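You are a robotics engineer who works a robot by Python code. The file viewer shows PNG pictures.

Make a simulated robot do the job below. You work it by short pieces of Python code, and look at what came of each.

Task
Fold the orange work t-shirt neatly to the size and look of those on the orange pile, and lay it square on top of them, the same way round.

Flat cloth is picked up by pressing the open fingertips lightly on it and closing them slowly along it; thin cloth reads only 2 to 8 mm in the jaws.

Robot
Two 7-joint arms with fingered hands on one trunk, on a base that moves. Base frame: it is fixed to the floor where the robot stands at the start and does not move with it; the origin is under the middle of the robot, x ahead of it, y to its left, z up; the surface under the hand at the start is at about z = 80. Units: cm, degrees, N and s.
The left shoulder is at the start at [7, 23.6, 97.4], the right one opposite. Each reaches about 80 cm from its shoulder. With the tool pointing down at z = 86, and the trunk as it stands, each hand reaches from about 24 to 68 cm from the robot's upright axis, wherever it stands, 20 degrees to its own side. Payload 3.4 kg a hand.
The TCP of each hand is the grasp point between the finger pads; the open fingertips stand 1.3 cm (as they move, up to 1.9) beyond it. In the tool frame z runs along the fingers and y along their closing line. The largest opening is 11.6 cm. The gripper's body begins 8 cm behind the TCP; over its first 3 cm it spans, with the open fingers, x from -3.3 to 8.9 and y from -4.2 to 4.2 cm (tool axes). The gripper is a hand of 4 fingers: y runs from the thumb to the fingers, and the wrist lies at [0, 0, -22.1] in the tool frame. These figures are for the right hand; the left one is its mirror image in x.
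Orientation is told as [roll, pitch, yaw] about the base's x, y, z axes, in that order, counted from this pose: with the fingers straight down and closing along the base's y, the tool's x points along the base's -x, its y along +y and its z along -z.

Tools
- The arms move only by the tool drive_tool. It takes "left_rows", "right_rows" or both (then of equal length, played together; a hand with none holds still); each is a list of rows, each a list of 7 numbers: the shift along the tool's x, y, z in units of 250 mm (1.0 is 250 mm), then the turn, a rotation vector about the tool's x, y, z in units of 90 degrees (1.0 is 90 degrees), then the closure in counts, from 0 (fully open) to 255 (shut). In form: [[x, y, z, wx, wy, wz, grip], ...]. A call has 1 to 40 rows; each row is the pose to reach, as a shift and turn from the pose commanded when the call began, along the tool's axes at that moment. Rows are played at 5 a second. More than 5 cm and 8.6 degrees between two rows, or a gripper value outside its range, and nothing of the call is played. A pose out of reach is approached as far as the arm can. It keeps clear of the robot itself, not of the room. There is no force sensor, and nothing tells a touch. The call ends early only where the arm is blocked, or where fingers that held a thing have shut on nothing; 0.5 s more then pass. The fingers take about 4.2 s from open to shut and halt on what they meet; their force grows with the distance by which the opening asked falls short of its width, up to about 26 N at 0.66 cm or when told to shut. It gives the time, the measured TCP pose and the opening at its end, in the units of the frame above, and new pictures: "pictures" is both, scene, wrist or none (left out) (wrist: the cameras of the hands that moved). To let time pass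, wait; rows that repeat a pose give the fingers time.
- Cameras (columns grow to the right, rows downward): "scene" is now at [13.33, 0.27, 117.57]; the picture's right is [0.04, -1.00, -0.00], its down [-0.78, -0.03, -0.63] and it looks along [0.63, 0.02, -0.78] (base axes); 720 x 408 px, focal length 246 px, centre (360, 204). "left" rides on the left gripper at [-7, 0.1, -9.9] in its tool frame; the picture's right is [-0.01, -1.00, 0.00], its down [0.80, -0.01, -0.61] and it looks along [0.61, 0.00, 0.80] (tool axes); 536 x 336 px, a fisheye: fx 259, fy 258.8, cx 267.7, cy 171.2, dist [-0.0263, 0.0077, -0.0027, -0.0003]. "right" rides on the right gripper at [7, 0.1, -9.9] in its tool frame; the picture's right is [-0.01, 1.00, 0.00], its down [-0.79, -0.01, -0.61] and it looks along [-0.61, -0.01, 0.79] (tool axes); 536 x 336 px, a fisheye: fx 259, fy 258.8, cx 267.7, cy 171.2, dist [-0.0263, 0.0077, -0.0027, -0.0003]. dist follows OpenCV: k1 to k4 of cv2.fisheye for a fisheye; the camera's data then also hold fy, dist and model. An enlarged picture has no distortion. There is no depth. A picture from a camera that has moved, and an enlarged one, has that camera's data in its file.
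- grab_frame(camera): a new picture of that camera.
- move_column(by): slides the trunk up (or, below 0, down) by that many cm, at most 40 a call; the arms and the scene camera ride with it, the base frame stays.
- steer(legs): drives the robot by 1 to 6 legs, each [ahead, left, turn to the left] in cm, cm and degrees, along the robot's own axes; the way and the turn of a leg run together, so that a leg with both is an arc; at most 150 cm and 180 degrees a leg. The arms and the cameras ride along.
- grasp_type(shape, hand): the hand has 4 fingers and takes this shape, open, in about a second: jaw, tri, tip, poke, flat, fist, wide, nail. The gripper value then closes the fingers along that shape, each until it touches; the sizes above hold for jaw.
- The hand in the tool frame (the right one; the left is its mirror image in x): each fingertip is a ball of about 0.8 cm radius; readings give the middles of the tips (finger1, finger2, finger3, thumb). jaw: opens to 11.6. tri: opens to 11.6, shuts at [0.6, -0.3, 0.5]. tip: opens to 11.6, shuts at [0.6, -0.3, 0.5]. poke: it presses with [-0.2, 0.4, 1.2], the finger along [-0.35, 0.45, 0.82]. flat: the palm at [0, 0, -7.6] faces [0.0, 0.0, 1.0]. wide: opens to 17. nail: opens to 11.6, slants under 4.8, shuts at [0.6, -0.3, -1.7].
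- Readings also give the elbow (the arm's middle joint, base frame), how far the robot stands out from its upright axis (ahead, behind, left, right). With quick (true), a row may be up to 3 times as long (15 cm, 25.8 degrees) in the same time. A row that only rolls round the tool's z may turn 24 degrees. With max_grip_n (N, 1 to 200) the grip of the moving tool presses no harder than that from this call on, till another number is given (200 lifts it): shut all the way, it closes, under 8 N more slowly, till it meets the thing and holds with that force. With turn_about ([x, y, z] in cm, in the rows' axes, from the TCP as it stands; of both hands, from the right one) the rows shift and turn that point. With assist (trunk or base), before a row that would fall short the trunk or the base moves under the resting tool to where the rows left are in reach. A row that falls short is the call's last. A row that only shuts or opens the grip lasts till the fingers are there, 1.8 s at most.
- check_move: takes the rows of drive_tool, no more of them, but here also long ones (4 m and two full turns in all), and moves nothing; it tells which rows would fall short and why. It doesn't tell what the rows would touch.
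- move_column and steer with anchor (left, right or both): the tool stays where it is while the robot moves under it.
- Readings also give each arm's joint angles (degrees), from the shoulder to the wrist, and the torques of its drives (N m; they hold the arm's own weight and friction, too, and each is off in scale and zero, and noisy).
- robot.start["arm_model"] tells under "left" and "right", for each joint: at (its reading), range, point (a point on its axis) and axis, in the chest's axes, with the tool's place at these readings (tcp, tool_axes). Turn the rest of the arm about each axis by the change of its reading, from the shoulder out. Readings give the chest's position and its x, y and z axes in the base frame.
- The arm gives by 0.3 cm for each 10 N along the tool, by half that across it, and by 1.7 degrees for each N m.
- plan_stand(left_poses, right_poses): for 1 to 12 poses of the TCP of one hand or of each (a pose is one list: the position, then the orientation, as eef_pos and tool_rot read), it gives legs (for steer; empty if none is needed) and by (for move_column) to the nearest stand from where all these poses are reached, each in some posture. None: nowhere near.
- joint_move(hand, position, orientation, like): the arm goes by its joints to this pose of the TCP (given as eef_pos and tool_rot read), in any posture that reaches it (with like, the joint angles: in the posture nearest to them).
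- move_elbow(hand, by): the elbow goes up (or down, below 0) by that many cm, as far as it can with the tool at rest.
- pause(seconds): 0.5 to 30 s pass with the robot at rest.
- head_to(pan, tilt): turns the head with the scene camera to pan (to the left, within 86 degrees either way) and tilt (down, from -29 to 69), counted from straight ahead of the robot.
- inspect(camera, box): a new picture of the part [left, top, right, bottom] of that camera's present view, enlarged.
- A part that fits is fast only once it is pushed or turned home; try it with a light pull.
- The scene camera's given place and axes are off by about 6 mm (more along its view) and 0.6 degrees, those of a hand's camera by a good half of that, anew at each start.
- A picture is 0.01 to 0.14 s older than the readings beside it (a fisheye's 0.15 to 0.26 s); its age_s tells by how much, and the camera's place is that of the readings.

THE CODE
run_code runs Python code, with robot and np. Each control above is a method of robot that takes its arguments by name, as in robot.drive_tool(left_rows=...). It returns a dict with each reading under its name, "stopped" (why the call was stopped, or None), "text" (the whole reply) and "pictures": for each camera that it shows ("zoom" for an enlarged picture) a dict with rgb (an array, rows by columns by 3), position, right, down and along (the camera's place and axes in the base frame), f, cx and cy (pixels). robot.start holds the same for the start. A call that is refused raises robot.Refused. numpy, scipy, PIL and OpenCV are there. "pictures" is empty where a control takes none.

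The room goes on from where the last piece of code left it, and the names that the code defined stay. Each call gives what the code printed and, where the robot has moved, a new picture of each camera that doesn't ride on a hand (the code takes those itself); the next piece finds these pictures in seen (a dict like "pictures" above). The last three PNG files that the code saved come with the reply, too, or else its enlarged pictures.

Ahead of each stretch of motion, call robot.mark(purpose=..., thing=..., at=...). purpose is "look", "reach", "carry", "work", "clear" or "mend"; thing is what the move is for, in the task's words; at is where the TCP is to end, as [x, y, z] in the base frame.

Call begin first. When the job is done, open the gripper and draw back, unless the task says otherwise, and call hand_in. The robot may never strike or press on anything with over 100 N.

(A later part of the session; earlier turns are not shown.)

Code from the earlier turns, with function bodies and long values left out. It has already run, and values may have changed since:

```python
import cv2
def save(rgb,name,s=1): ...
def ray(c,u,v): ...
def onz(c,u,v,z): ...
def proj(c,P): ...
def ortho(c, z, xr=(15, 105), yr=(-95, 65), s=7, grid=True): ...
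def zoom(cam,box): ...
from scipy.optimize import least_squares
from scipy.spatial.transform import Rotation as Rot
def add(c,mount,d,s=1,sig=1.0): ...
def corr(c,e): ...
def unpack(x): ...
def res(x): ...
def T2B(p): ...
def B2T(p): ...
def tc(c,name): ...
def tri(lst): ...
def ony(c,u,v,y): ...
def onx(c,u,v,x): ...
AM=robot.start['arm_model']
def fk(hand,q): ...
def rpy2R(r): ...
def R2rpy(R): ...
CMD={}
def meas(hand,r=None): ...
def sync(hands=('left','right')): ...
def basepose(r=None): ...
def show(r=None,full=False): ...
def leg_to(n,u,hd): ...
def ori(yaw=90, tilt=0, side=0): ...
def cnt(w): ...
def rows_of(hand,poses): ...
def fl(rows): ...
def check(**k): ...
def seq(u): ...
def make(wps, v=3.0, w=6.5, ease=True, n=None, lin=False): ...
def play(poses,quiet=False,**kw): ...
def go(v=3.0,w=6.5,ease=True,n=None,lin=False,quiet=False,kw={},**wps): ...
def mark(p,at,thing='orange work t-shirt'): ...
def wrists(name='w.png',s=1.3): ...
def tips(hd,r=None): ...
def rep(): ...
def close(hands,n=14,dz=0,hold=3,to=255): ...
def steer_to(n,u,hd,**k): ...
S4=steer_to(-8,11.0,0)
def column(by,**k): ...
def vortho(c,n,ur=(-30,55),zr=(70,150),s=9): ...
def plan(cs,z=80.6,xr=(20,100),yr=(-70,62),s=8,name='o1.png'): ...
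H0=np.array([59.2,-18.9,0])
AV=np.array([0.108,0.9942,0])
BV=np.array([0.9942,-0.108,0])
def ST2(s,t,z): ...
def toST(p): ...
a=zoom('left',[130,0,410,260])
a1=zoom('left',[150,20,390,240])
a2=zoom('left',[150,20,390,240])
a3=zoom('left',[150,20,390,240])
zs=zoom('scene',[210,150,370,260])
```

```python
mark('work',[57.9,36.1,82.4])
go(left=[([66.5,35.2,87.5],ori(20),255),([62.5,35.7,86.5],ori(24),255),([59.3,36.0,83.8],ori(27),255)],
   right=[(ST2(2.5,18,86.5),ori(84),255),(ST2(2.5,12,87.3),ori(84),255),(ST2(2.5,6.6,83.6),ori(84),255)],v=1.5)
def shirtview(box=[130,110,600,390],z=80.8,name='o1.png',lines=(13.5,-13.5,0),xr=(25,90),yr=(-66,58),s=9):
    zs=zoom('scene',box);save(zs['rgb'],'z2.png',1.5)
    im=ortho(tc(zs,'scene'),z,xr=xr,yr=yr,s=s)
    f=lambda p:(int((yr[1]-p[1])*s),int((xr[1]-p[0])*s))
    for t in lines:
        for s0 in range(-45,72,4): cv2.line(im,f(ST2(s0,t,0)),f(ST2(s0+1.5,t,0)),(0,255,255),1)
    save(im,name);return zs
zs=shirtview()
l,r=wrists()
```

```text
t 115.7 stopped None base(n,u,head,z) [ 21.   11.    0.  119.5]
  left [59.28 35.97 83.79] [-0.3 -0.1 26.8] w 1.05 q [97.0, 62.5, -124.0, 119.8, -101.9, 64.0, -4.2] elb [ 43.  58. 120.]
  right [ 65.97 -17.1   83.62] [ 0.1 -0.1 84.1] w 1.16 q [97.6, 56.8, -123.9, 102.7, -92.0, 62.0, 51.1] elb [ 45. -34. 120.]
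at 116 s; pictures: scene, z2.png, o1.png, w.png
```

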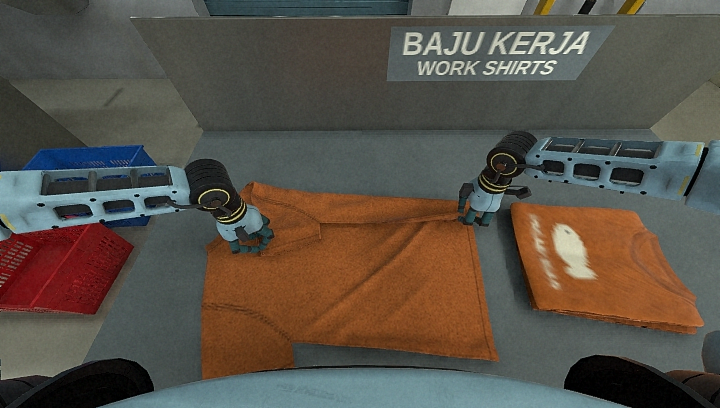

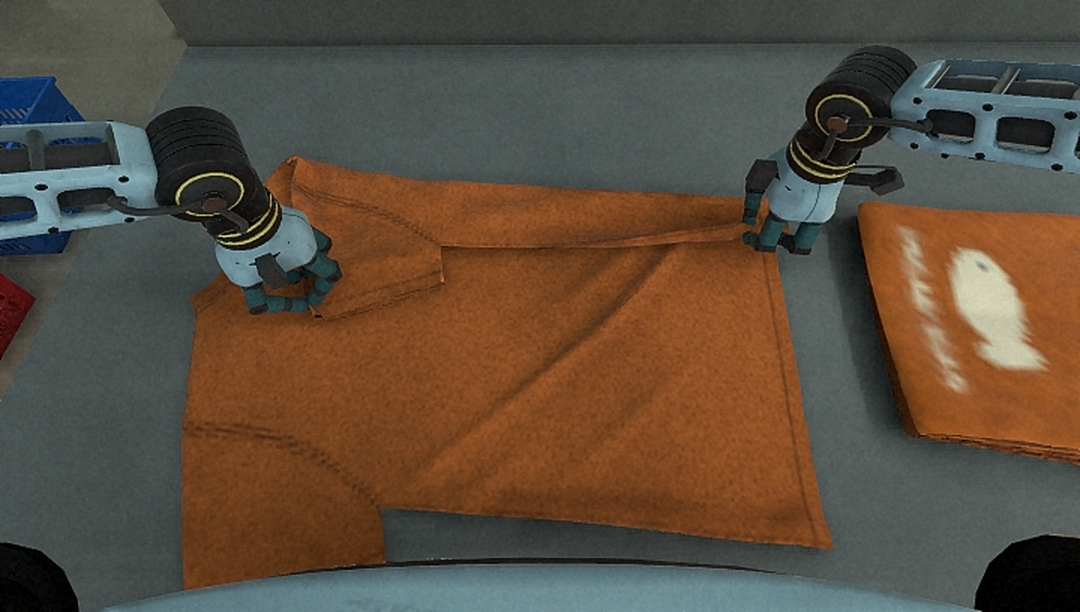

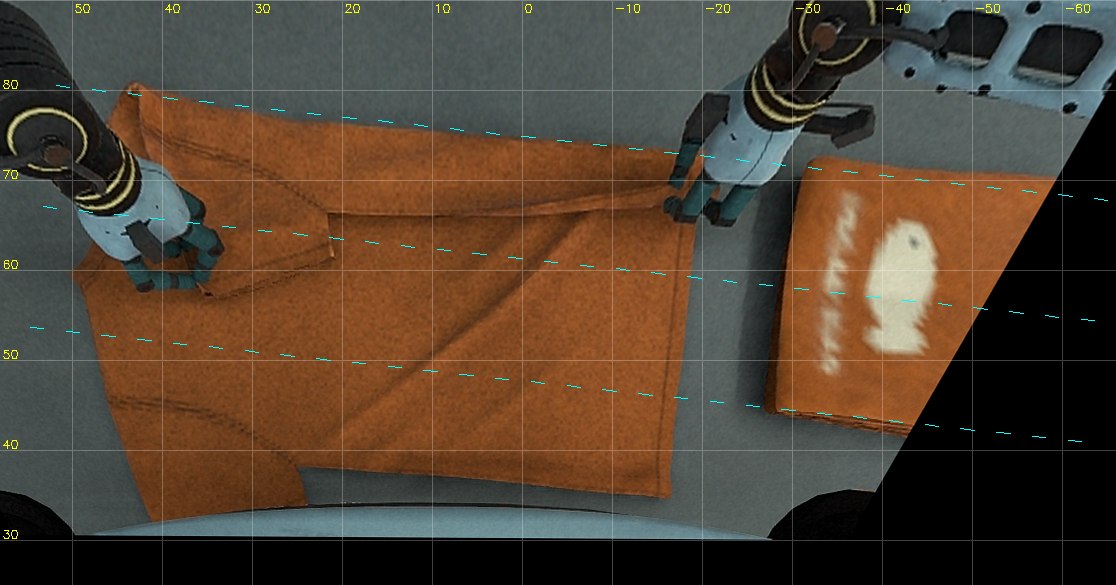

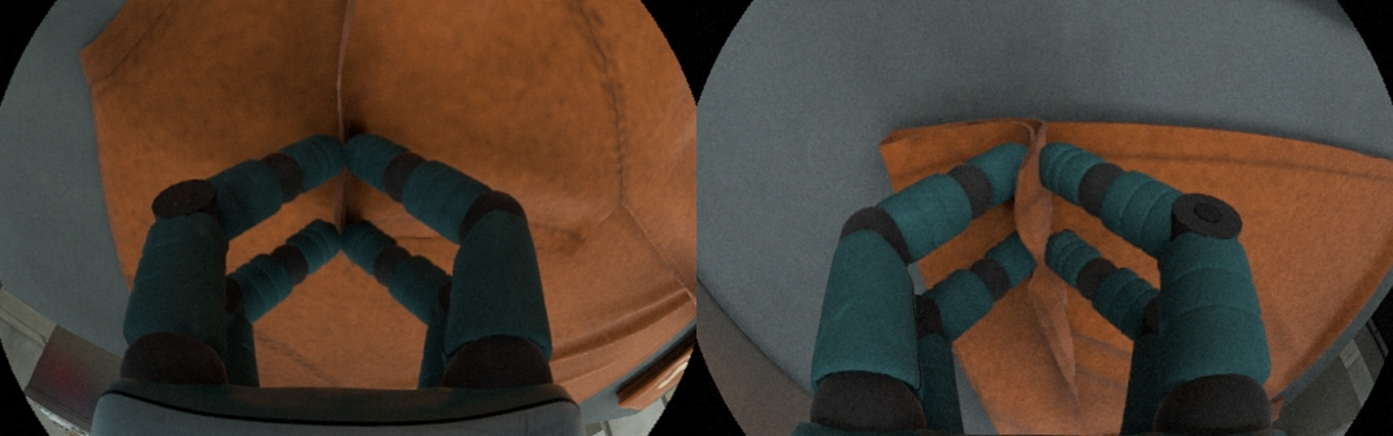

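```python
go(left=[([58.4,36.3,82.3],ori(27),255)],right=[(ST2(2.5,5.9,82.2),ori(84),255)],v=1.0,quiet=True)
mark('clear',[56,38,90])
ol=np.array([-0.454,0.891,0]);pl=CMD['left'][0];pr=CMD['right'][0]
go(left=[(pl+ol*1.0+[0,0,.2],ori(27),cnt(2.0)),(pl+ol*3.2+[0,0,.6],ori(27),cnt(3.2)),(pl+ol*4+[-1,0,6],ori(27),cnt(4.2))],
   right=[(pr-BV*1.0+[0,0,.2],ori(84),cnt(2.0)),(pr-BV*3.2+[0,0,.6],ori(84),cnt(3.2)),(pr-BV*5+[0,0,6],ori(84),cnt(4.2))],v=1.3)
mark('reach',[35,38,88])
S6=steer_to(-3,12,-3)
zs=shirtview(box=[170,70,600,300])
```

```text
t 120.1 stopped None base(n,u,head,z) [ 21.   11.1   0.  119.4]
  left [55.53 39.85 88.22] [-0.3 -0.1 26.8] w 4.15 q [99.6, 79.8, -119.0, 130.7, -101.8, 73.8, -11.1] elb [ 35.  61. 119.]
  right [ 60.33 -16.53  88.22] [ 0.  -0.1 84. ] w 4.08 q [103.9, 68.4, -122.6, 120.2, -95.6, 70.3, 57.3] elb [ 40. -37. 121.]
t 122.1 stopped None base(n,u,head,z) [ -3.2  12.   -3.1 119.4]
  left [32.87 38.88 88.1 ] [-0.2  0.1 23.6] w 4.15 q [99.6, 79.5, -119.0, 130.5, -101.7, 73.8, -11.1] elb [ 13.  61. 119.]
  right [ 34.5  -17.66  88.11] [ 0.3 -0.1 80.9] w 4.08 q [103.8, 68.2, -122.6, 120.1, -95.5, 70.3, 57.3] elb [ 13. -37. 121.]
at 122 s; pictures: scene, z2.png, o1.png
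```

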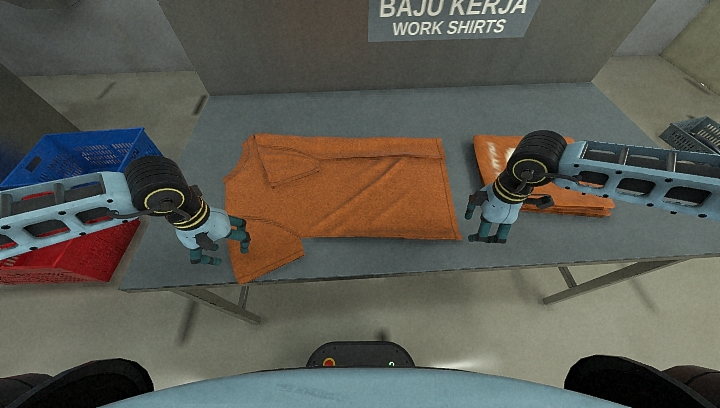

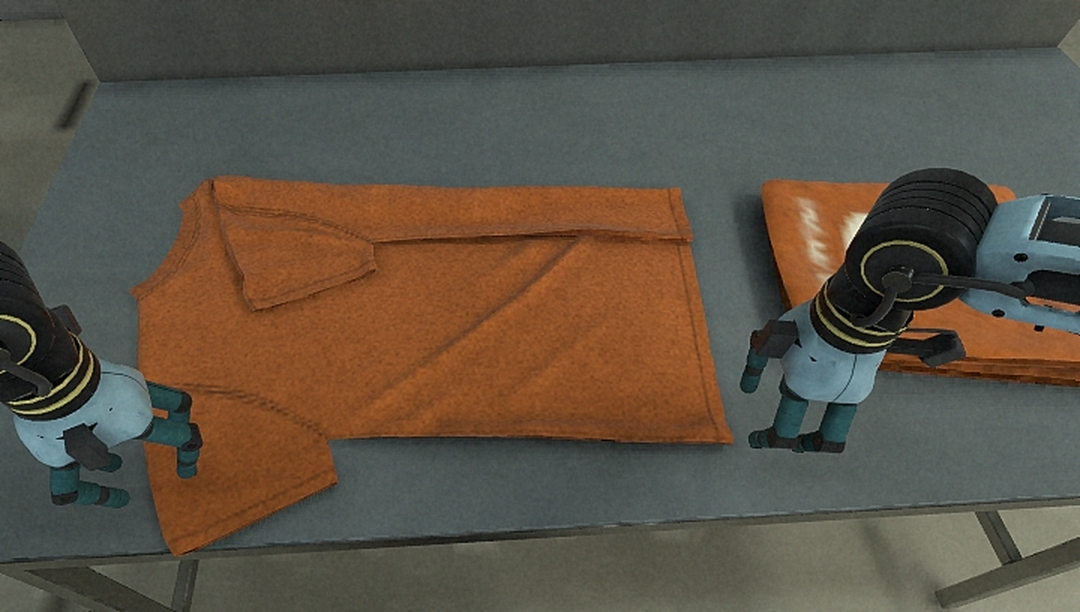

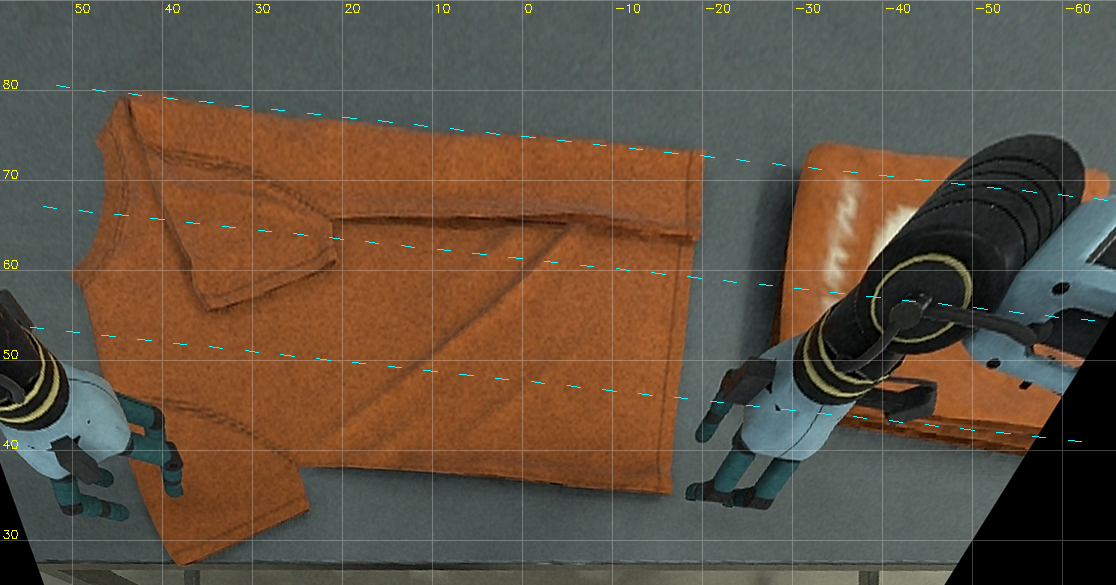

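```python
mark('reach',[31.5,38.7,81.4])
go(left=[([31.5,38.7,83.8],ori(26),cnt(4.2))],right=[([37.1,-13.6,83.8],ori(85),cnt(4.2))],v=1.5)
a=zoom('left',[130,0,410,260]);b=zoom('right',[130,0,410,260])
save(np.hstack([a['rgb'],b['rgb']]),'z1.png',1.2)
save(np.hstack([ortho(tc(a,'left'),80.5,xr=(22,46),yr=(27,51),s=22),ortho(tc(b,'right'),80.5,xr=(25,49),yr=(-22,2),s=22)]),'o1.png')
print(tips('left').round(1),tips('right').round(1))
```

```text
t 124.6 stopped None base(n,u,head,z) [ -3.5  12.1  -3.1 119.4]
  left [31.29 38.74 83.85] [-0.1  0.  25.9] w 4.15 q [93.4, 77.8, -121.9, 129.5, -108.6, 67.7, -5.8] elb [ 14.  61. 118.]
  right [ 36.87 -13.58  83.9 ] [-0.4  0.2 85. ] w 4.08 q [96.2, 55.2, -121.9, 112.0, -97.7, 63.7, 59.6] elb [ 18. -34. 120.]
[[31.7 42.1 83.3]
 [28.4 40.4 83.3]
 [30.8 35.3 83.3]
 [34.2 36.9 83.5]] [[ 33.9 -15.3  83.5]
 [ 34.2 -11.4  83.4]
 [ 39.8 -11.9  83.4]
 [ 39.6 -15.7  83.5]]
at 125 s; pictures: scene, z1.png, o1.png
```

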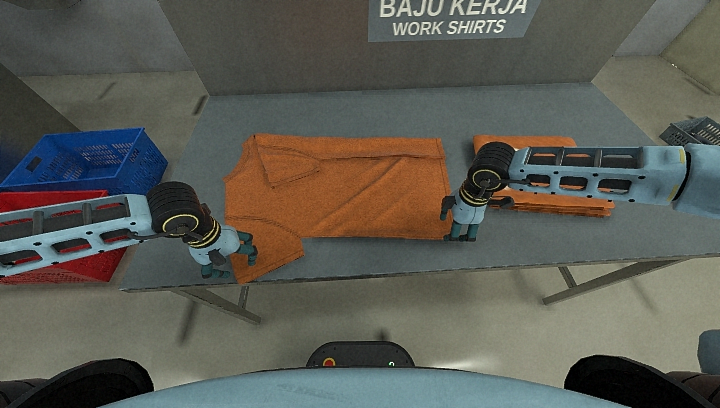

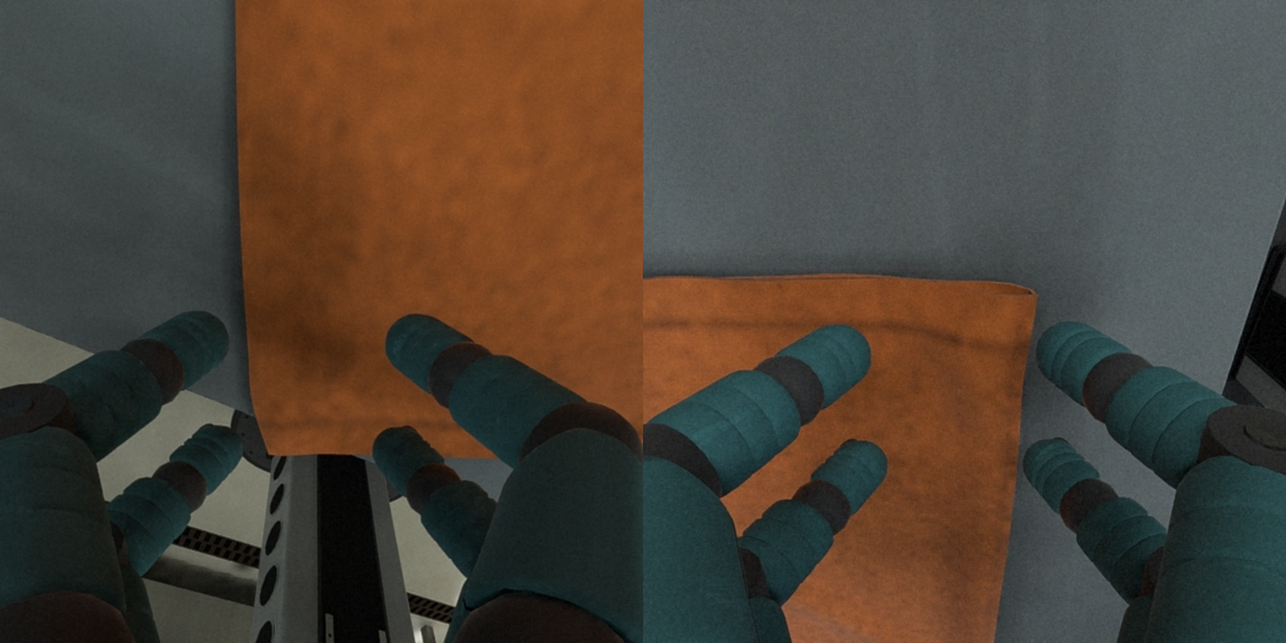

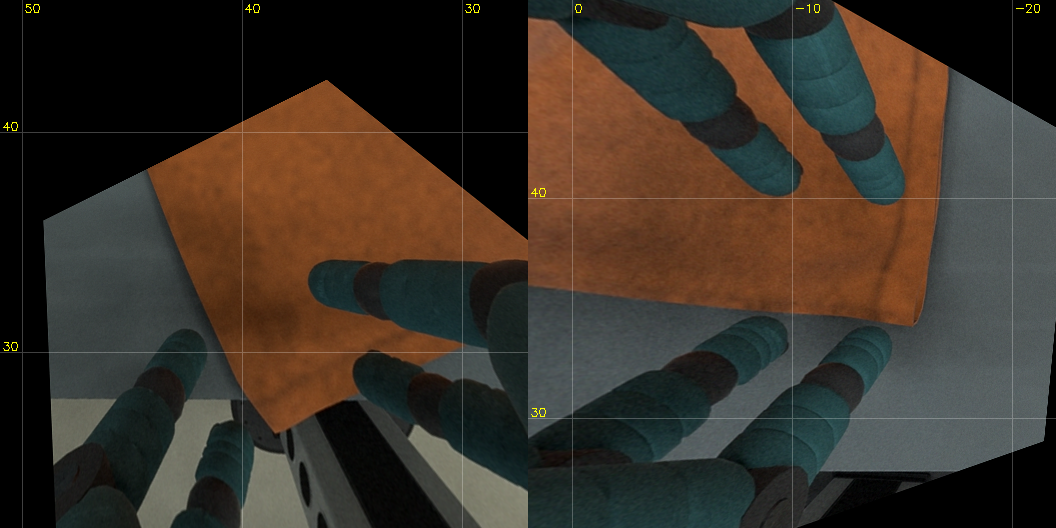

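```python
sync()
go(left=[([31.3,39.8,81.2],ori(25),cnt(4.2))],right=[([36.2,-13.0,81.2],ori(84),cnt(4.2))],v=1.0,quiet=True);rep()
mark('work',[71,35,82.5])
close(['left','right'],n=11,dz=-0.15,hold=2);rep()
a2=zoom('left',[150,20,390,240]);b2=zoom('right',[150,20,390,240])
print(toST(CMD['left'][0]),toST(CMD['right'][0]))
save(np.hstack([a2['rgb'],b2['rgb']]),'z1.png',1.0)
```

```text
left cmd z 81.2 z 81.48 tipbottom [80.16 80.14 80.27 80.31] w 4.22 tq [5.51, 0.51, 1.64, 0.51]
right cmd z 81.2 z 81.47 tipbottom [80.22 80.18 80.29 80.21] w 4.22 tq [6.89, -1.25, 2.96, 1.81]
left cmd z 81.05 z 81.34 tipbottom [80.37 80.31 80.35 80.27] w 1.09 tq [5.16, 1.4, 1.39, 0.12]
right cmd z 81.05 z 81.28 tipbottom [80.38 80.23 80.3  80.25] w 1.22 tq [7.18, 0.1, 2.73, 0.63]
[ 55.3 -34.1] [  3.4 -23.5]
at 132 s; pictures: scene, z1.png
```

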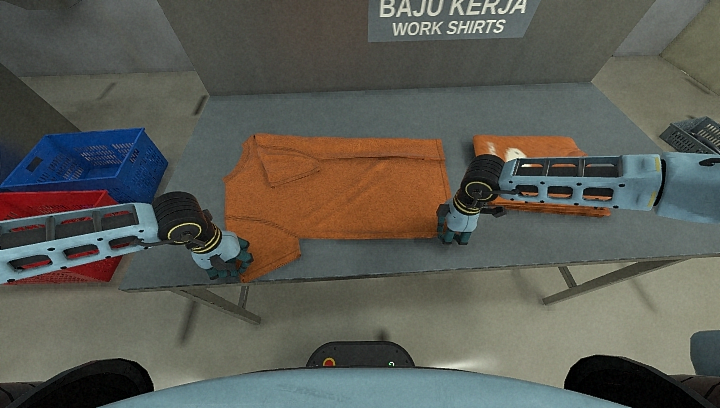

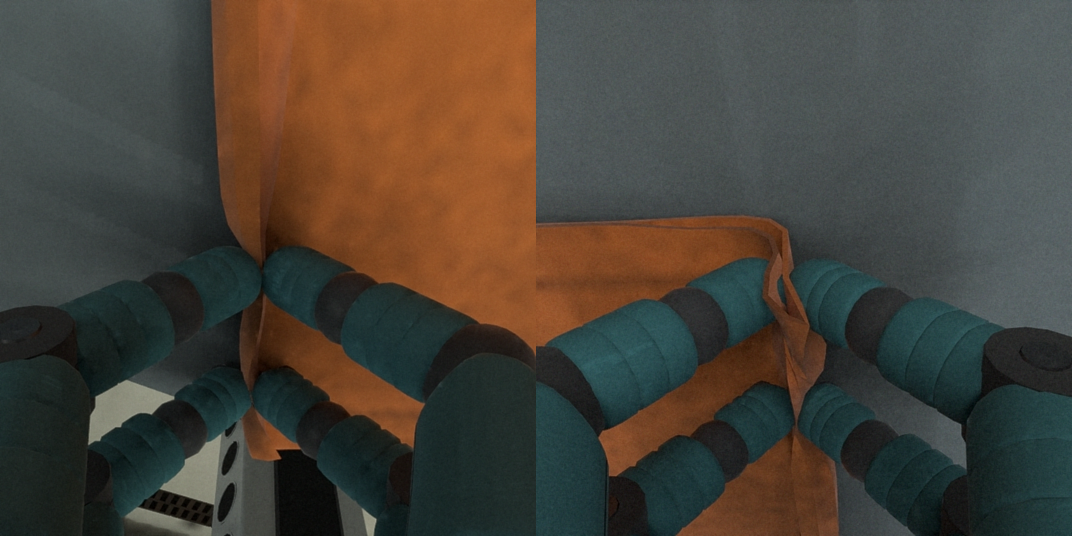

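```python
go(left=[(ST2(55,-31,87.5),ori(42),255),(ST2(54.8,-22,94),ori(78),255)],right=[(ST2(3.2,-22.3,84),ori(84),255),(ST2(3.0,-19.8,86),ori(84),255)],v=1.8,w=6)
b=basepose()
S7=steer_to(b[0]+13.0,b[1]-1.4,b[2])
print(toST(CMD['left'][0]),toST(CMD['right'][0]))
go(left=[(ST2(54.8,-1.5,91.5),ori(115),255),(ST2(55,4.3,84.8),ori(140),255)],right=[(ST2(3.0,-6.6,85),ori(84),255),(ST2(3.0,-6.2,83.6),ori(84),255)],v=1.6,w=6)
zs=shirtview(box=[130,90,600,350])
l,r=wrists()
```

```text
t 135.3 stopped None base(n,u,head,z) [ -3.5  12.1  -3.1 119.4]
  left [43.25 37.93 94.05] [ 0.   0.  78.1] w 1.09 q [99.9, 63.6, -107.1, 107.9, -88.5, 80.7, 34.7] elb [ 20.  58. 121.]
  right [ 39.94 -13.77  85.99] [ 0.3 -0.2 84.1] w 1.19 q [97.8, 52.3, -119.6, 105.6, -91.4, 66.1, 55.0] elb [ 19. -33. 121.]
t 137.2 stopped None base(n,u,head,z) [  9.6  10.6  -3.  119.4]
  left [56.3  36.6  93.99] [ 0.1  0.  78.2] w 1.09 q [99.9, 63.6, -107.1, 107.8, -88.5, 80.7, 34.7] elb [ 33.  56. 121.]
  right [ 53.07 -15.09  85.91] [ 0.4 -0.2 84.3] w 1.16 q [97.8, 52.3, -119.6, 105.6, -91.4, 66.1, 55.0] elb [ 33. -34. 121.]
[54.9 -8.9] [ 3.1 -6.5]
t 141.0 stopped None base(n,u,head,z) [  9.6  10.6  -3.  119.4]
  left [69.31 35.34 84.86] [1.000e-01 0.000e+00 1.399e+02] w 1.05 q [84.4, 35.0, -105.1, 59.3, -84.4, 71.8, 76.9] elb [ 42.  46. 116.]
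  right [ 53.26 -15.25  83.65] [-0.1 -0.2 83.8] w 1.16 q [94.9, 51.1, -120.3, 103.5, -93.5, 63.2, 55.7] elb [ 33. -34. 120.]
at 142 s; pictures: scene, z2.png, o1.png, w.png
```

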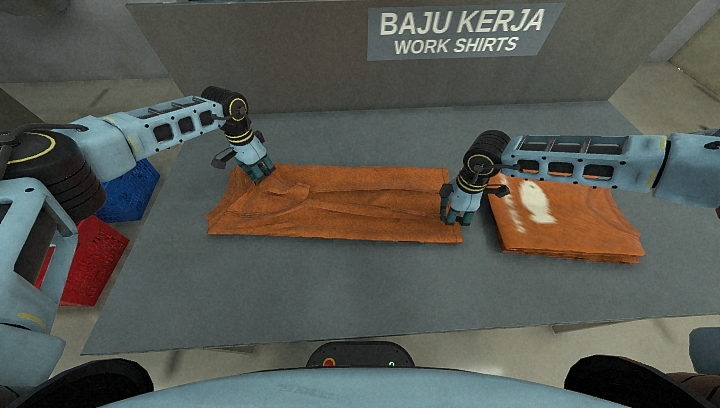

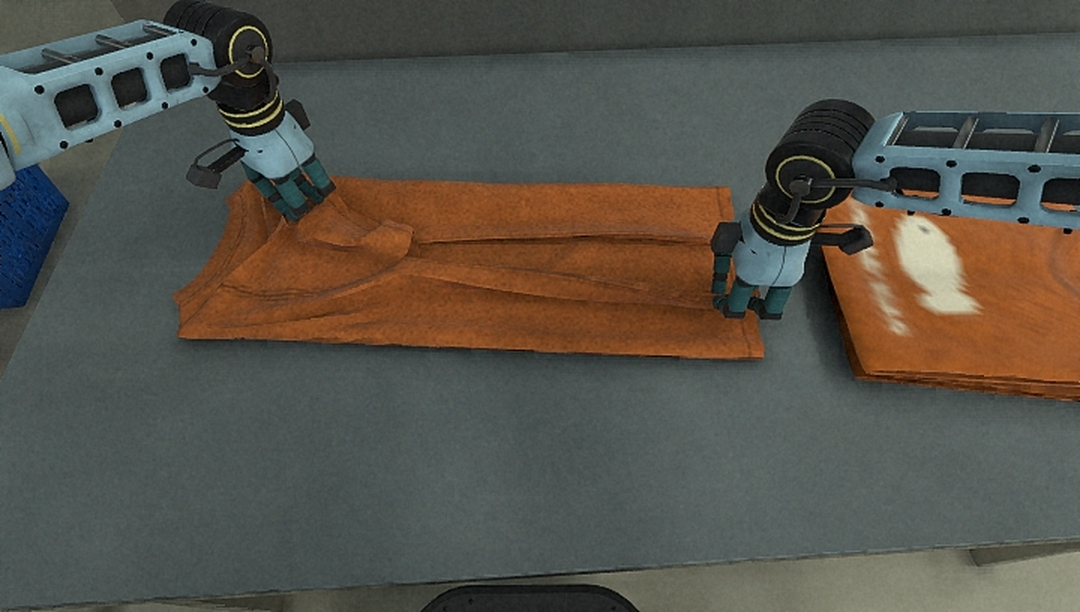

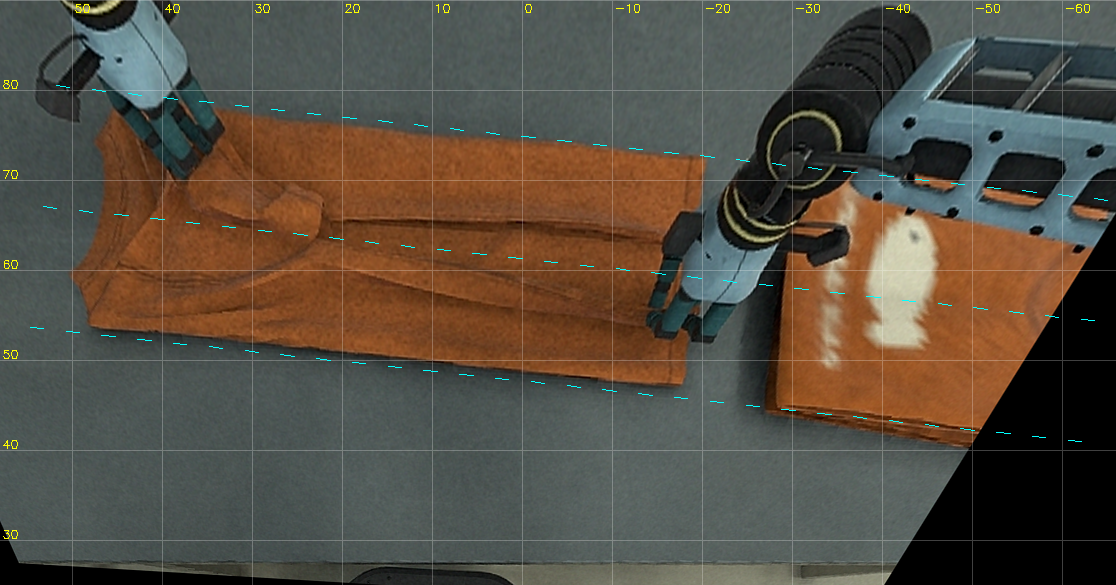

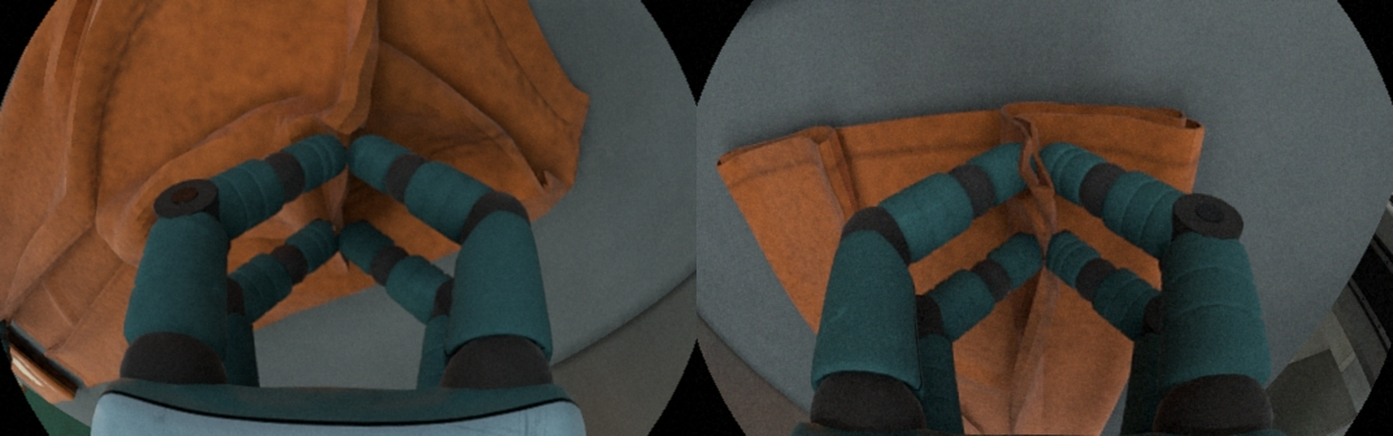

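```python
zs=zoom('scene',[195,150,345,245]);save(zs['rgb'],'z2.png',1.6)
a=zoom('left',[60,0,470,300]);save(a['rgb'],'z1.png',1.6)
```

```text
at 146 s; pictures: z2.png, z1.png
```

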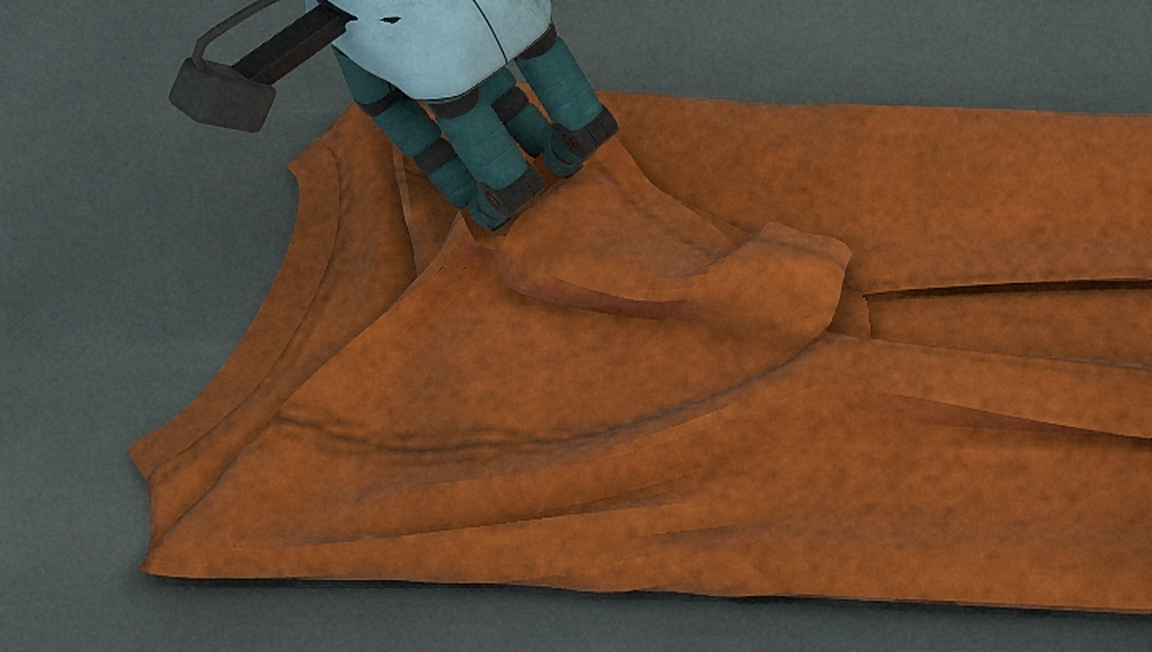

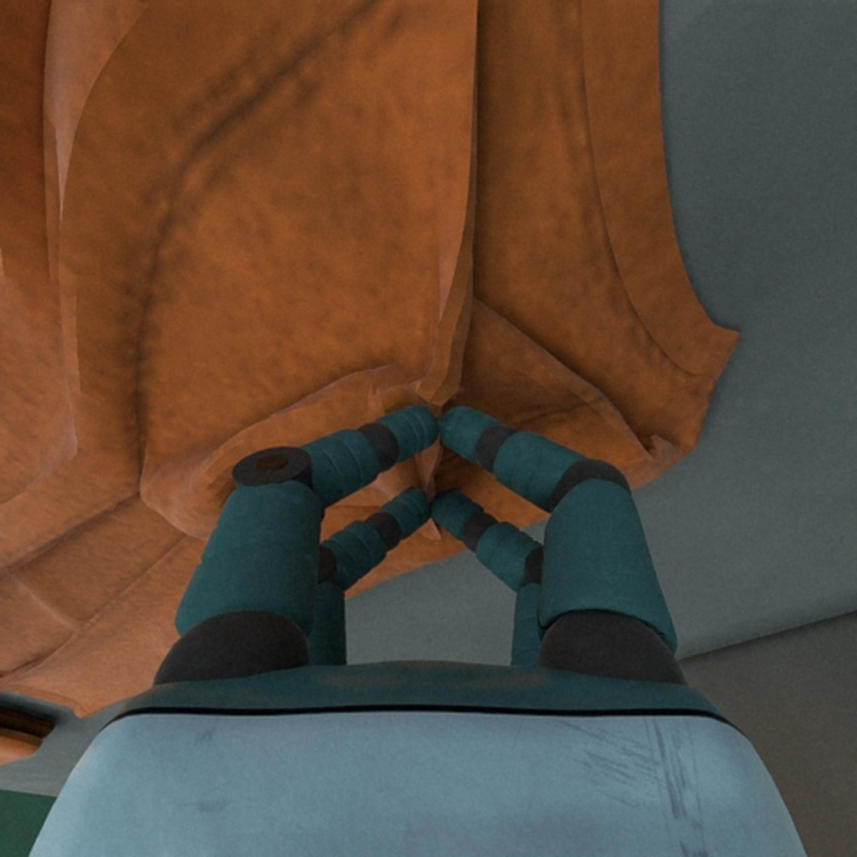

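```python
go(left=[(ST2(54.8,6.0,82.9),ori(141),255)],right=[(ST2(3.0,-5.5,82.2),ori(84),255)],v=1.0,quiet=True)
mark('clear',[70,30,93])
ol=np.array([0.72,0.69,0]);pl=CMD['left'][0];pr=CMD['right'][0]
go(left=[(pl+ol*1.0+[0,0,.2],ori(141),cnt(2.0)),(pl+ol*2.8+[0,0,.7],ori(141),cnt(3.0)),(pl+ol*2.8+[-1,-1,5],ori(135),cnt(3.8)),([62,24,93],ori(120),cnt(4.4))],
   right=[(pr+BV*1.0+[0,0,.2],ori(84),cnt(2.0)),(pr+BV*3.2+[0,0,.6],ori(84),cnt(3.0)),(pr+BV*3.5+[0,0,5],ori(90),cnt(3.8)),([55,-12,93],ori(105),cnt(4.4))],v=1.5)
zs=shirtview(box=[130,90,660,350])
c4=tc(S4,'scene')
print('right foot',onz(c4,553,303,0).round(1),'left foot',onz(c4,261,306,0).round(1))
```

```text
t 156.5 stopped None base(n,u,head,z) [  9.6  10.6  -3.  119.5]
  left [61.83 23.98 93.13] [ -0.2   0.3 120.2] w 4.25 q [95.3, 36.7, -104.2, 89.1, -85.8, 78.7, 84.7] elb [ 42.  47. 121.]
  right [ 54.86 -11.96  93.08] [-2.000e-01  1.000e-01  1.048e+02] w 4.25 q [103.6, 48.3, -113.7, 105.1, -84.9, 74.5, 36.5] elb [ 34. -33. 123.]
right foot [ 32.9 -88.8   0. ] left foot [31.8 62.1  0. ]
at 156 s; pictures: scene, z2.png, o1.png
```

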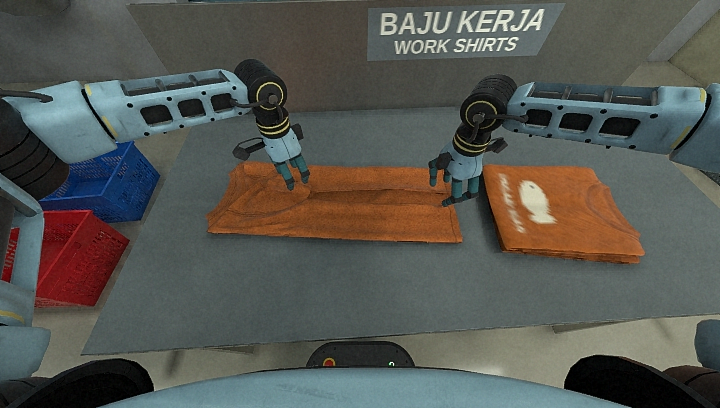

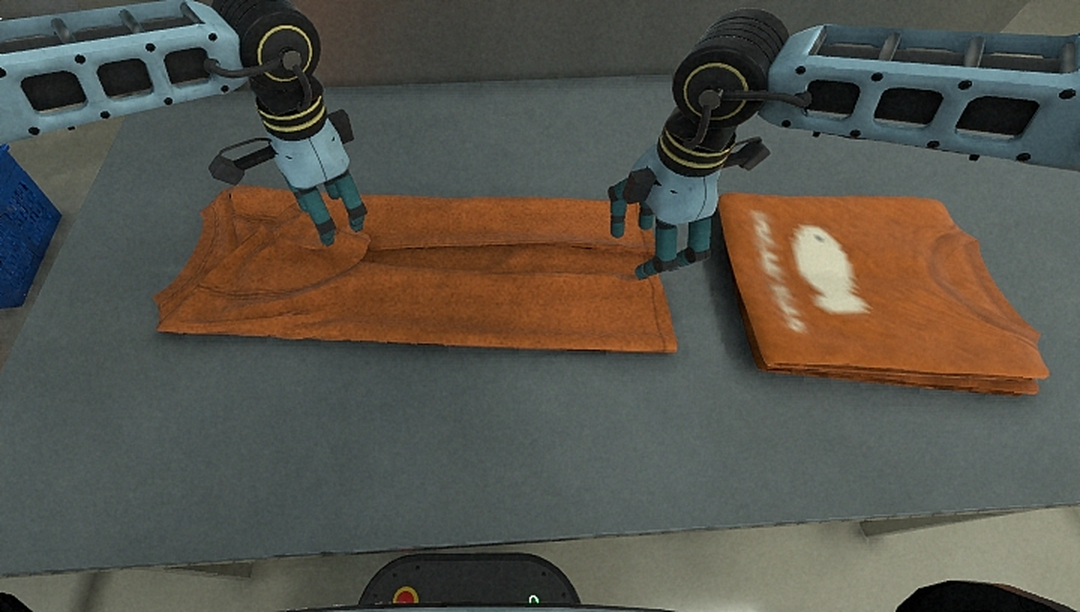

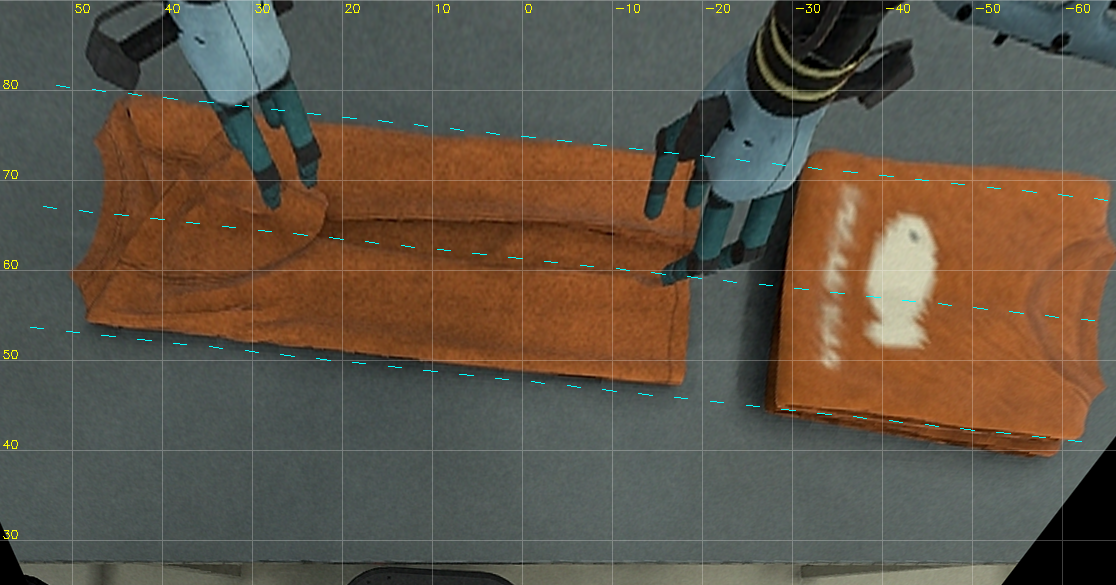

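```python
def ik(hand,base,p,R,q0):
    n,u,hd,z=base;Rb=Rot.from_euler('z',hd,degrees=True).as_matrix()
    pl=Rb.T@(np.asarray(p)-[n,u,z]);Rl=Rb.T@R
    lo,hi=np.array(AM[hand]['range']).T
    def f(q):
        a,b,pts=fk(hand,q)
        return np.r_[a-pl,20*Rot.from_matrix(b.T@Rl).as_rotvec(),0.02*(pts[3][2]-1.0)]
    s=least_squares(f,np.clip(q0,lo+1,hi-1),bounds=(lo+1,hi-1))
    a,b,pts=fk(hand,s.x)
    return s.x,np.linalg.norm(s.fun[:6]),pts@Rb.T+[n,u,z]
def segd(a,b,c,d):
    t=np.linspace(0,1,15)[:,None];A=a+(b-a)*t;B=c+(d-c)*t
    return np.min(np.linalg.norm(A[:,None]-B[None],axis=2))
def test(base,pl,yl,pr,yr):
    ql,el,Pl=ik('left',base,pl,ori(yl),np.array([95,45,-115,90,-85,70,40.]))
    qr,er,Pr=ik('right',base,pr,ori(yr),np.array([95,45,-115,90,-85,70,40.]))
    d=min(segd(Pl[3],Pl[5],Pr[5],np.array(pr)),segd(Pr[3],Pr[5],Pl[5],np.array(pl)),segd(Pl[3],Pl[5],Pr[3],Pr[5]),segd(Pl[1],Pl[3],Pr[3],Pr[5]))
    return 'L err %.1f elbow %.0f q7 %.0f | R err %.1f elbow %.0f q7 %.0f| gap %.0f'%(el,ql[3],ql[6],er,qr[3],qr[6],d)
for base in ([16,-5,-35,119.4],[18,-8,-35,119.4]):
    print(base,'hem start',test(base,ST2(3,11.6,81.3),84,ST2(3,-10.2,81.3),84))
    print(base,'hem mid',test(base,ST2(-10,11,94),84,ST2(-10,-11,94),84))
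for base in ([16,-30,-35,119.4],[15,-35,-35,119.4]):
    print(base,'hem end',test(base,ST2(-38.3,10,85.5),84,ST2(-38.3,-11.8,85.5),84))
    print(base,'fold end',test(base,ST2(-39.5,9,87),-6,ST2(-39.5,-11,87),-6))
for base in ([18,0,-35,119.4],[18,4,-35,119.4]):
    print(base,'fold start',test(base,ST2(23,9,81.3),-6,ST2(23,-10,81.3),-6))
    print(base,'fold mid',test(base,ST2(0,9,94),-6,ST2(0,-10,94),-6))
```

```text
[16, -5, -35, 119.4] hem start L err 0.0 elbow 79 q7 70 | R err 0.0 elbow 85 q7 66| gap 20
[16, -5, -35, 119.4] hem mid L err 0.0 elbow 59 q7 72 | R err 0.0 elbow 106 q7 57| gap 20
[18, -8, -35, 119.4] hem start L err 0.0 elbow 90 q7 76 | R err 0.0 elbow 88 q7 73| gap 21
[18, -8, -35, 119.4] hem mid L err 0.0 elbow 74 q7 79 | R err 0.0 elbow 111 q7 63| gap 21
[16, -30, -35, 119.4] hem end L err 0.0 elbow 53 q7 71 | R err 0.0 elbow 111 q7 58| gap 20
[16, -30, -35, 119.4] fold end L err 0.0 elbow 53 q7 -16 | R err 0.0 elbow 111 q7 144| gap 19
[15, -35, -35, 119.4] hem end L err 0.0 elbow 69 q7 77 | R err 0.0 elbow 109 q7 64| gap 21
[15, -35, -35, 119.4] fold end L err 0.0 elbow 70 q7 -11 | R err 0.0 elbow 108 q7 151| gap 19
[18, 0, -35, 119.4] fold start L err 0.0 elbow 106 q7 -19 | R err 2.5 elbow 74 q7 155| gap 20
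[18, 0, -35, 119.4] fold mid L err 0.0 elbow 82 q7 -8 | R err 0.0 elbow 105 q7 153| gap 18
[18, 4, -35, 119.4] fold start L err 0.0 elbow 102 q7 -16 | R err 0.3 elbow 71 q7 154| gap 18
[18, 4, -35, 119.4] fold mid L err 0.0 elbow 71 q7 -11 | R err 0.0 elbow 106 q7 148| gap 18
at 156 s; pictures: none, as the robot has not moved
```

```python
mark('reach',ST2(3,-10.2,81.4))
go(right=[(ST2(3,-10.2,88),ori(84),cnt(4.4))],v=2,quiet=True)
S8=steer_to(17,-7,-35,anchor='right')
```

```text
t 163.5 stopped None base(n,u,head,z) [ 16.9  -7.  -35.2 119.4]
  left [ 68.28 -23.48  93.09] [-0.2  0.4 88.1] w 4.25 q [96.2, 36.6, -105.3, 89.2, -85.1, 78.1, 84.7] elb [ 63.   6. 121.]
  right [ 49.13 -14.76  88.1 ] [ 0.1 -0.1 83.9] w 4.25 q [91.3, -8.4, -106.7, 92.9, -89.6, 73.0, 72.1] elb [ 34. -40. 119.]
at 163 s; pictures: scene
```

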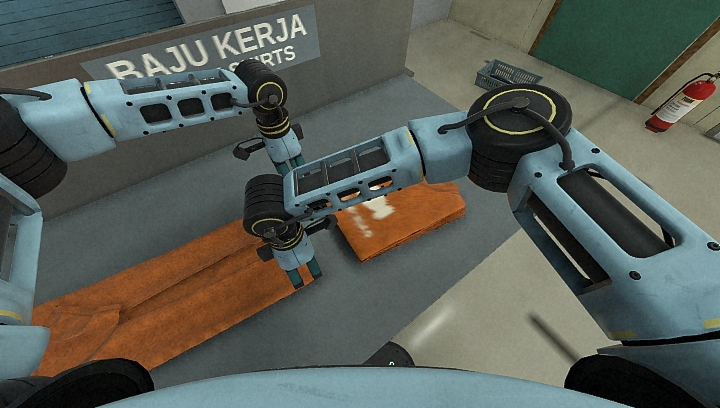

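```python
go(left=[(ST2(3.2,11.6,84),ori(84),cnt(4.4))],right=[(ST2(3,-10.2,84),ori(84),cnt(4.4))],v=2)
a=zoom('left',[130,0,410,260]);b=zoom('right',[130,0,410,260])
save(np.hstack([a['rgb'],b['rgb']]),'z1.png',1.2)
save(np.hstack([ortho(tc(a,'left'),80.8,xr=(58,82),yr=(-28,-4),s=22),ortho(tc(b,'right'),80.8,xr=(38,62),yr=(-26,-2),s=22)]),'o1.png')
print(tips('left').round(1),tips('right').round(1))
```

```text
t 166.1 stopped None base(n,u,head,z) [ 16.9  -7.  -35.2 119.4]
  left [ 71.05 -17.08  83.98] [ 0.  0. 84.] w 4.25 q [87.6, 44.8, -109.8, 89.5, -91.8, 68.4, 74.6] elb [ 63.  10. 118.]
  right [ 49.39 -14.89  83.99] [ 0.1 -0.1 83.9] w 4.25 q [87.0, -10.0, -111.0, 89.1, -92.8, 69.4, 71.1] elb [ 35. -39. 117.]
[[ 68.4 -14.9  83.4]
 [ 68.  -18.7  83.5]
 [ 73.8 -19.2  83.5]
 [ 74.3 -15.6  83.4]] [[ 46.2 -16.5  83.6]
 [ 46.6 -12.7  83.5]
 [ 52.4 -13.3  83.5]
 [ 52.2 -17.   83.5]]
at 166 s; pictures: scene, z1.png, o1.png
```

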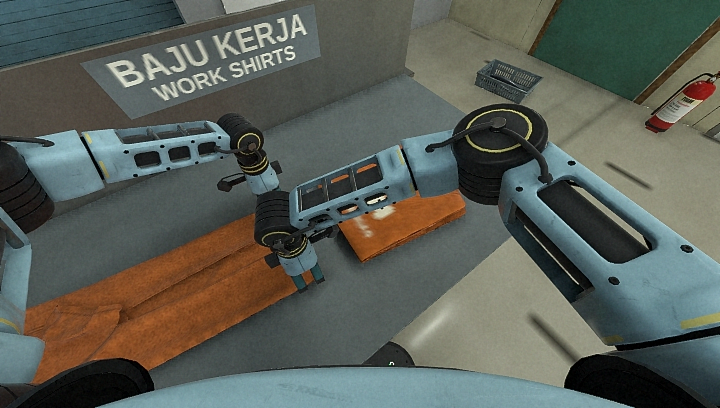

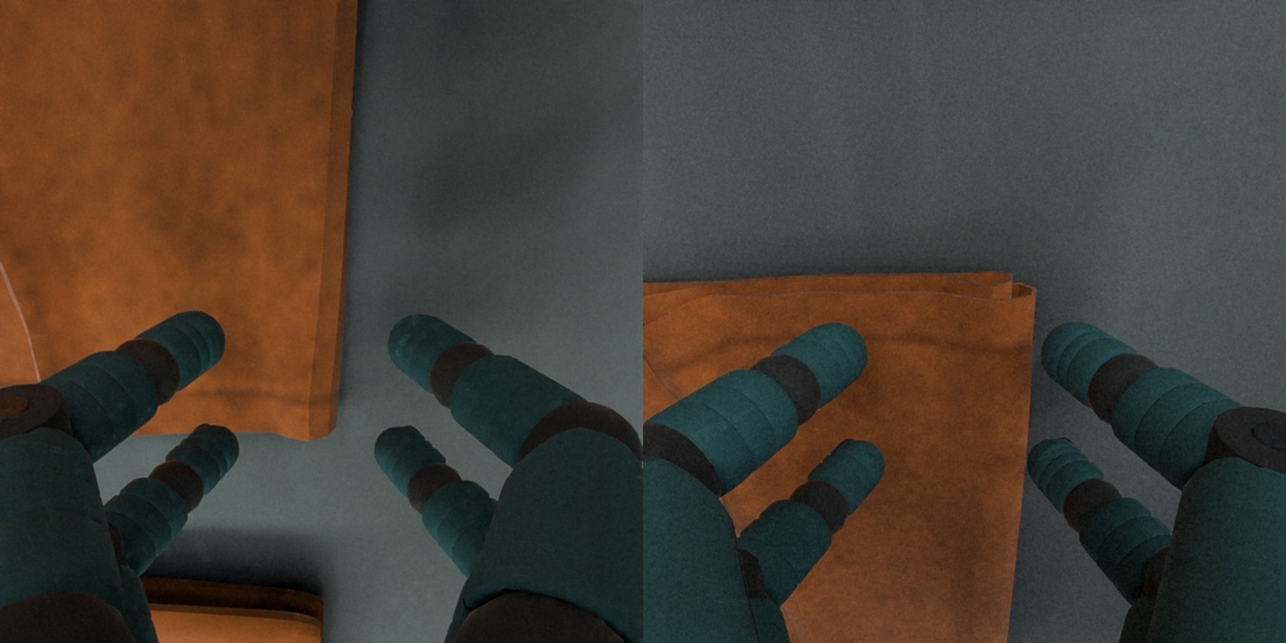

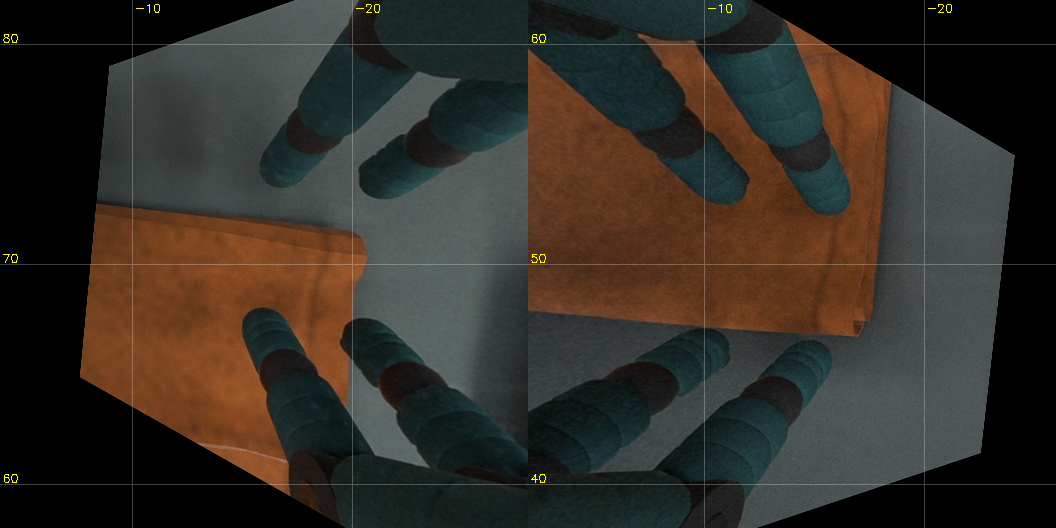

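```python
sync()
go(left=[([70.2,-16.8,81.25],ori(84),cnt(4.4))],right=[([48.4,-14.2,81.25],ori(85),cnt(4.4))],v=1.0,quiet=True);rep()
mark('carry',ST2(-38.3,10,85.6))
close(['left','right'],n=12,dz=-0.15,hold=2);rep()
a2=zoom('left',[150,20,390,240]);b2=zoom('right',[150,20,390,240])
sl,tl=toST(CMD['left'][0]);sr,tr=toST(CMD['right'][0]);print(sl,tl,sr,tr)
go(left=[(ST2(sl-1,tl+0.2,88),ori(84),255)],right=[(ST2(sr-1,tr-0.2,88),ori(84),255)],v=1.4);rep()
a3=zoom('left',[100,0,440,280]);b3=zoom('right',[60,0,400,280])
save(np.vstack([np.hstack([a2['rgb'],b2['rgb']]),np.hstack([a3['rgb'],b3['rgb']])]),'z1.png',1.1)
```

```text
left cmd z 81.25 z 81.66 tipbottom [80.49 80.48 80.34 80.29] w 4.22 tq [8.36, 0.1, 1.57, 0.25]
right cmd z 81.25 z 81.61 tipbottom [80.4  80.26 80.33 80.47] w 4.56 tq [5.58, -1.53, 3.3, 1.67]
left cmd z 81.1 z 81.5 tipbottom [80.46 80.51 80.47 80.37] w 1.19 tq [10.9, 1.48, 2.5, -1.84]
right cmd z 81.1 z 81.47 tipbottom [80.58 80.36 80.42 80.43] w 1.29 tq [7.16, 0.13, 2.23, 1.04]
3.3 10.7 3.5 -11.2
t 175.4 stopped None base(n,u,head,z) [ 16.9  -7.  -35.2 119.3]
  left [ 70.24 -17.78  88.  ] [ 0.1  0.  84. ] w 1.16 q [92.6, 45.6, -109.1, 93.3, -89.2, 72.7, 76.5] elb [ 63.  11. 119.]
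  right [ 48.14 -15.17  88.03] [-0.2  0.2 84.3] w 1.29 q [91.7, -6.9, -106.9, 96.3, -90.6, 72.8, 73.6] elb [ 34. -41. 119.]
left cmd z 88.0 z 88.0 tipbottom [86.96 87.01 86.97 86.87] w 1.16 tq [14.36, -0.14, 5.27, -0.76]
right cmd z 88.0 z 88.03 tipbottom [87.14 86.92 86.98 86.99] w 1.29 tq [10.82, 0.83, 6.13, -0.52]
at 175 s; pictures: scene, z1.png
```

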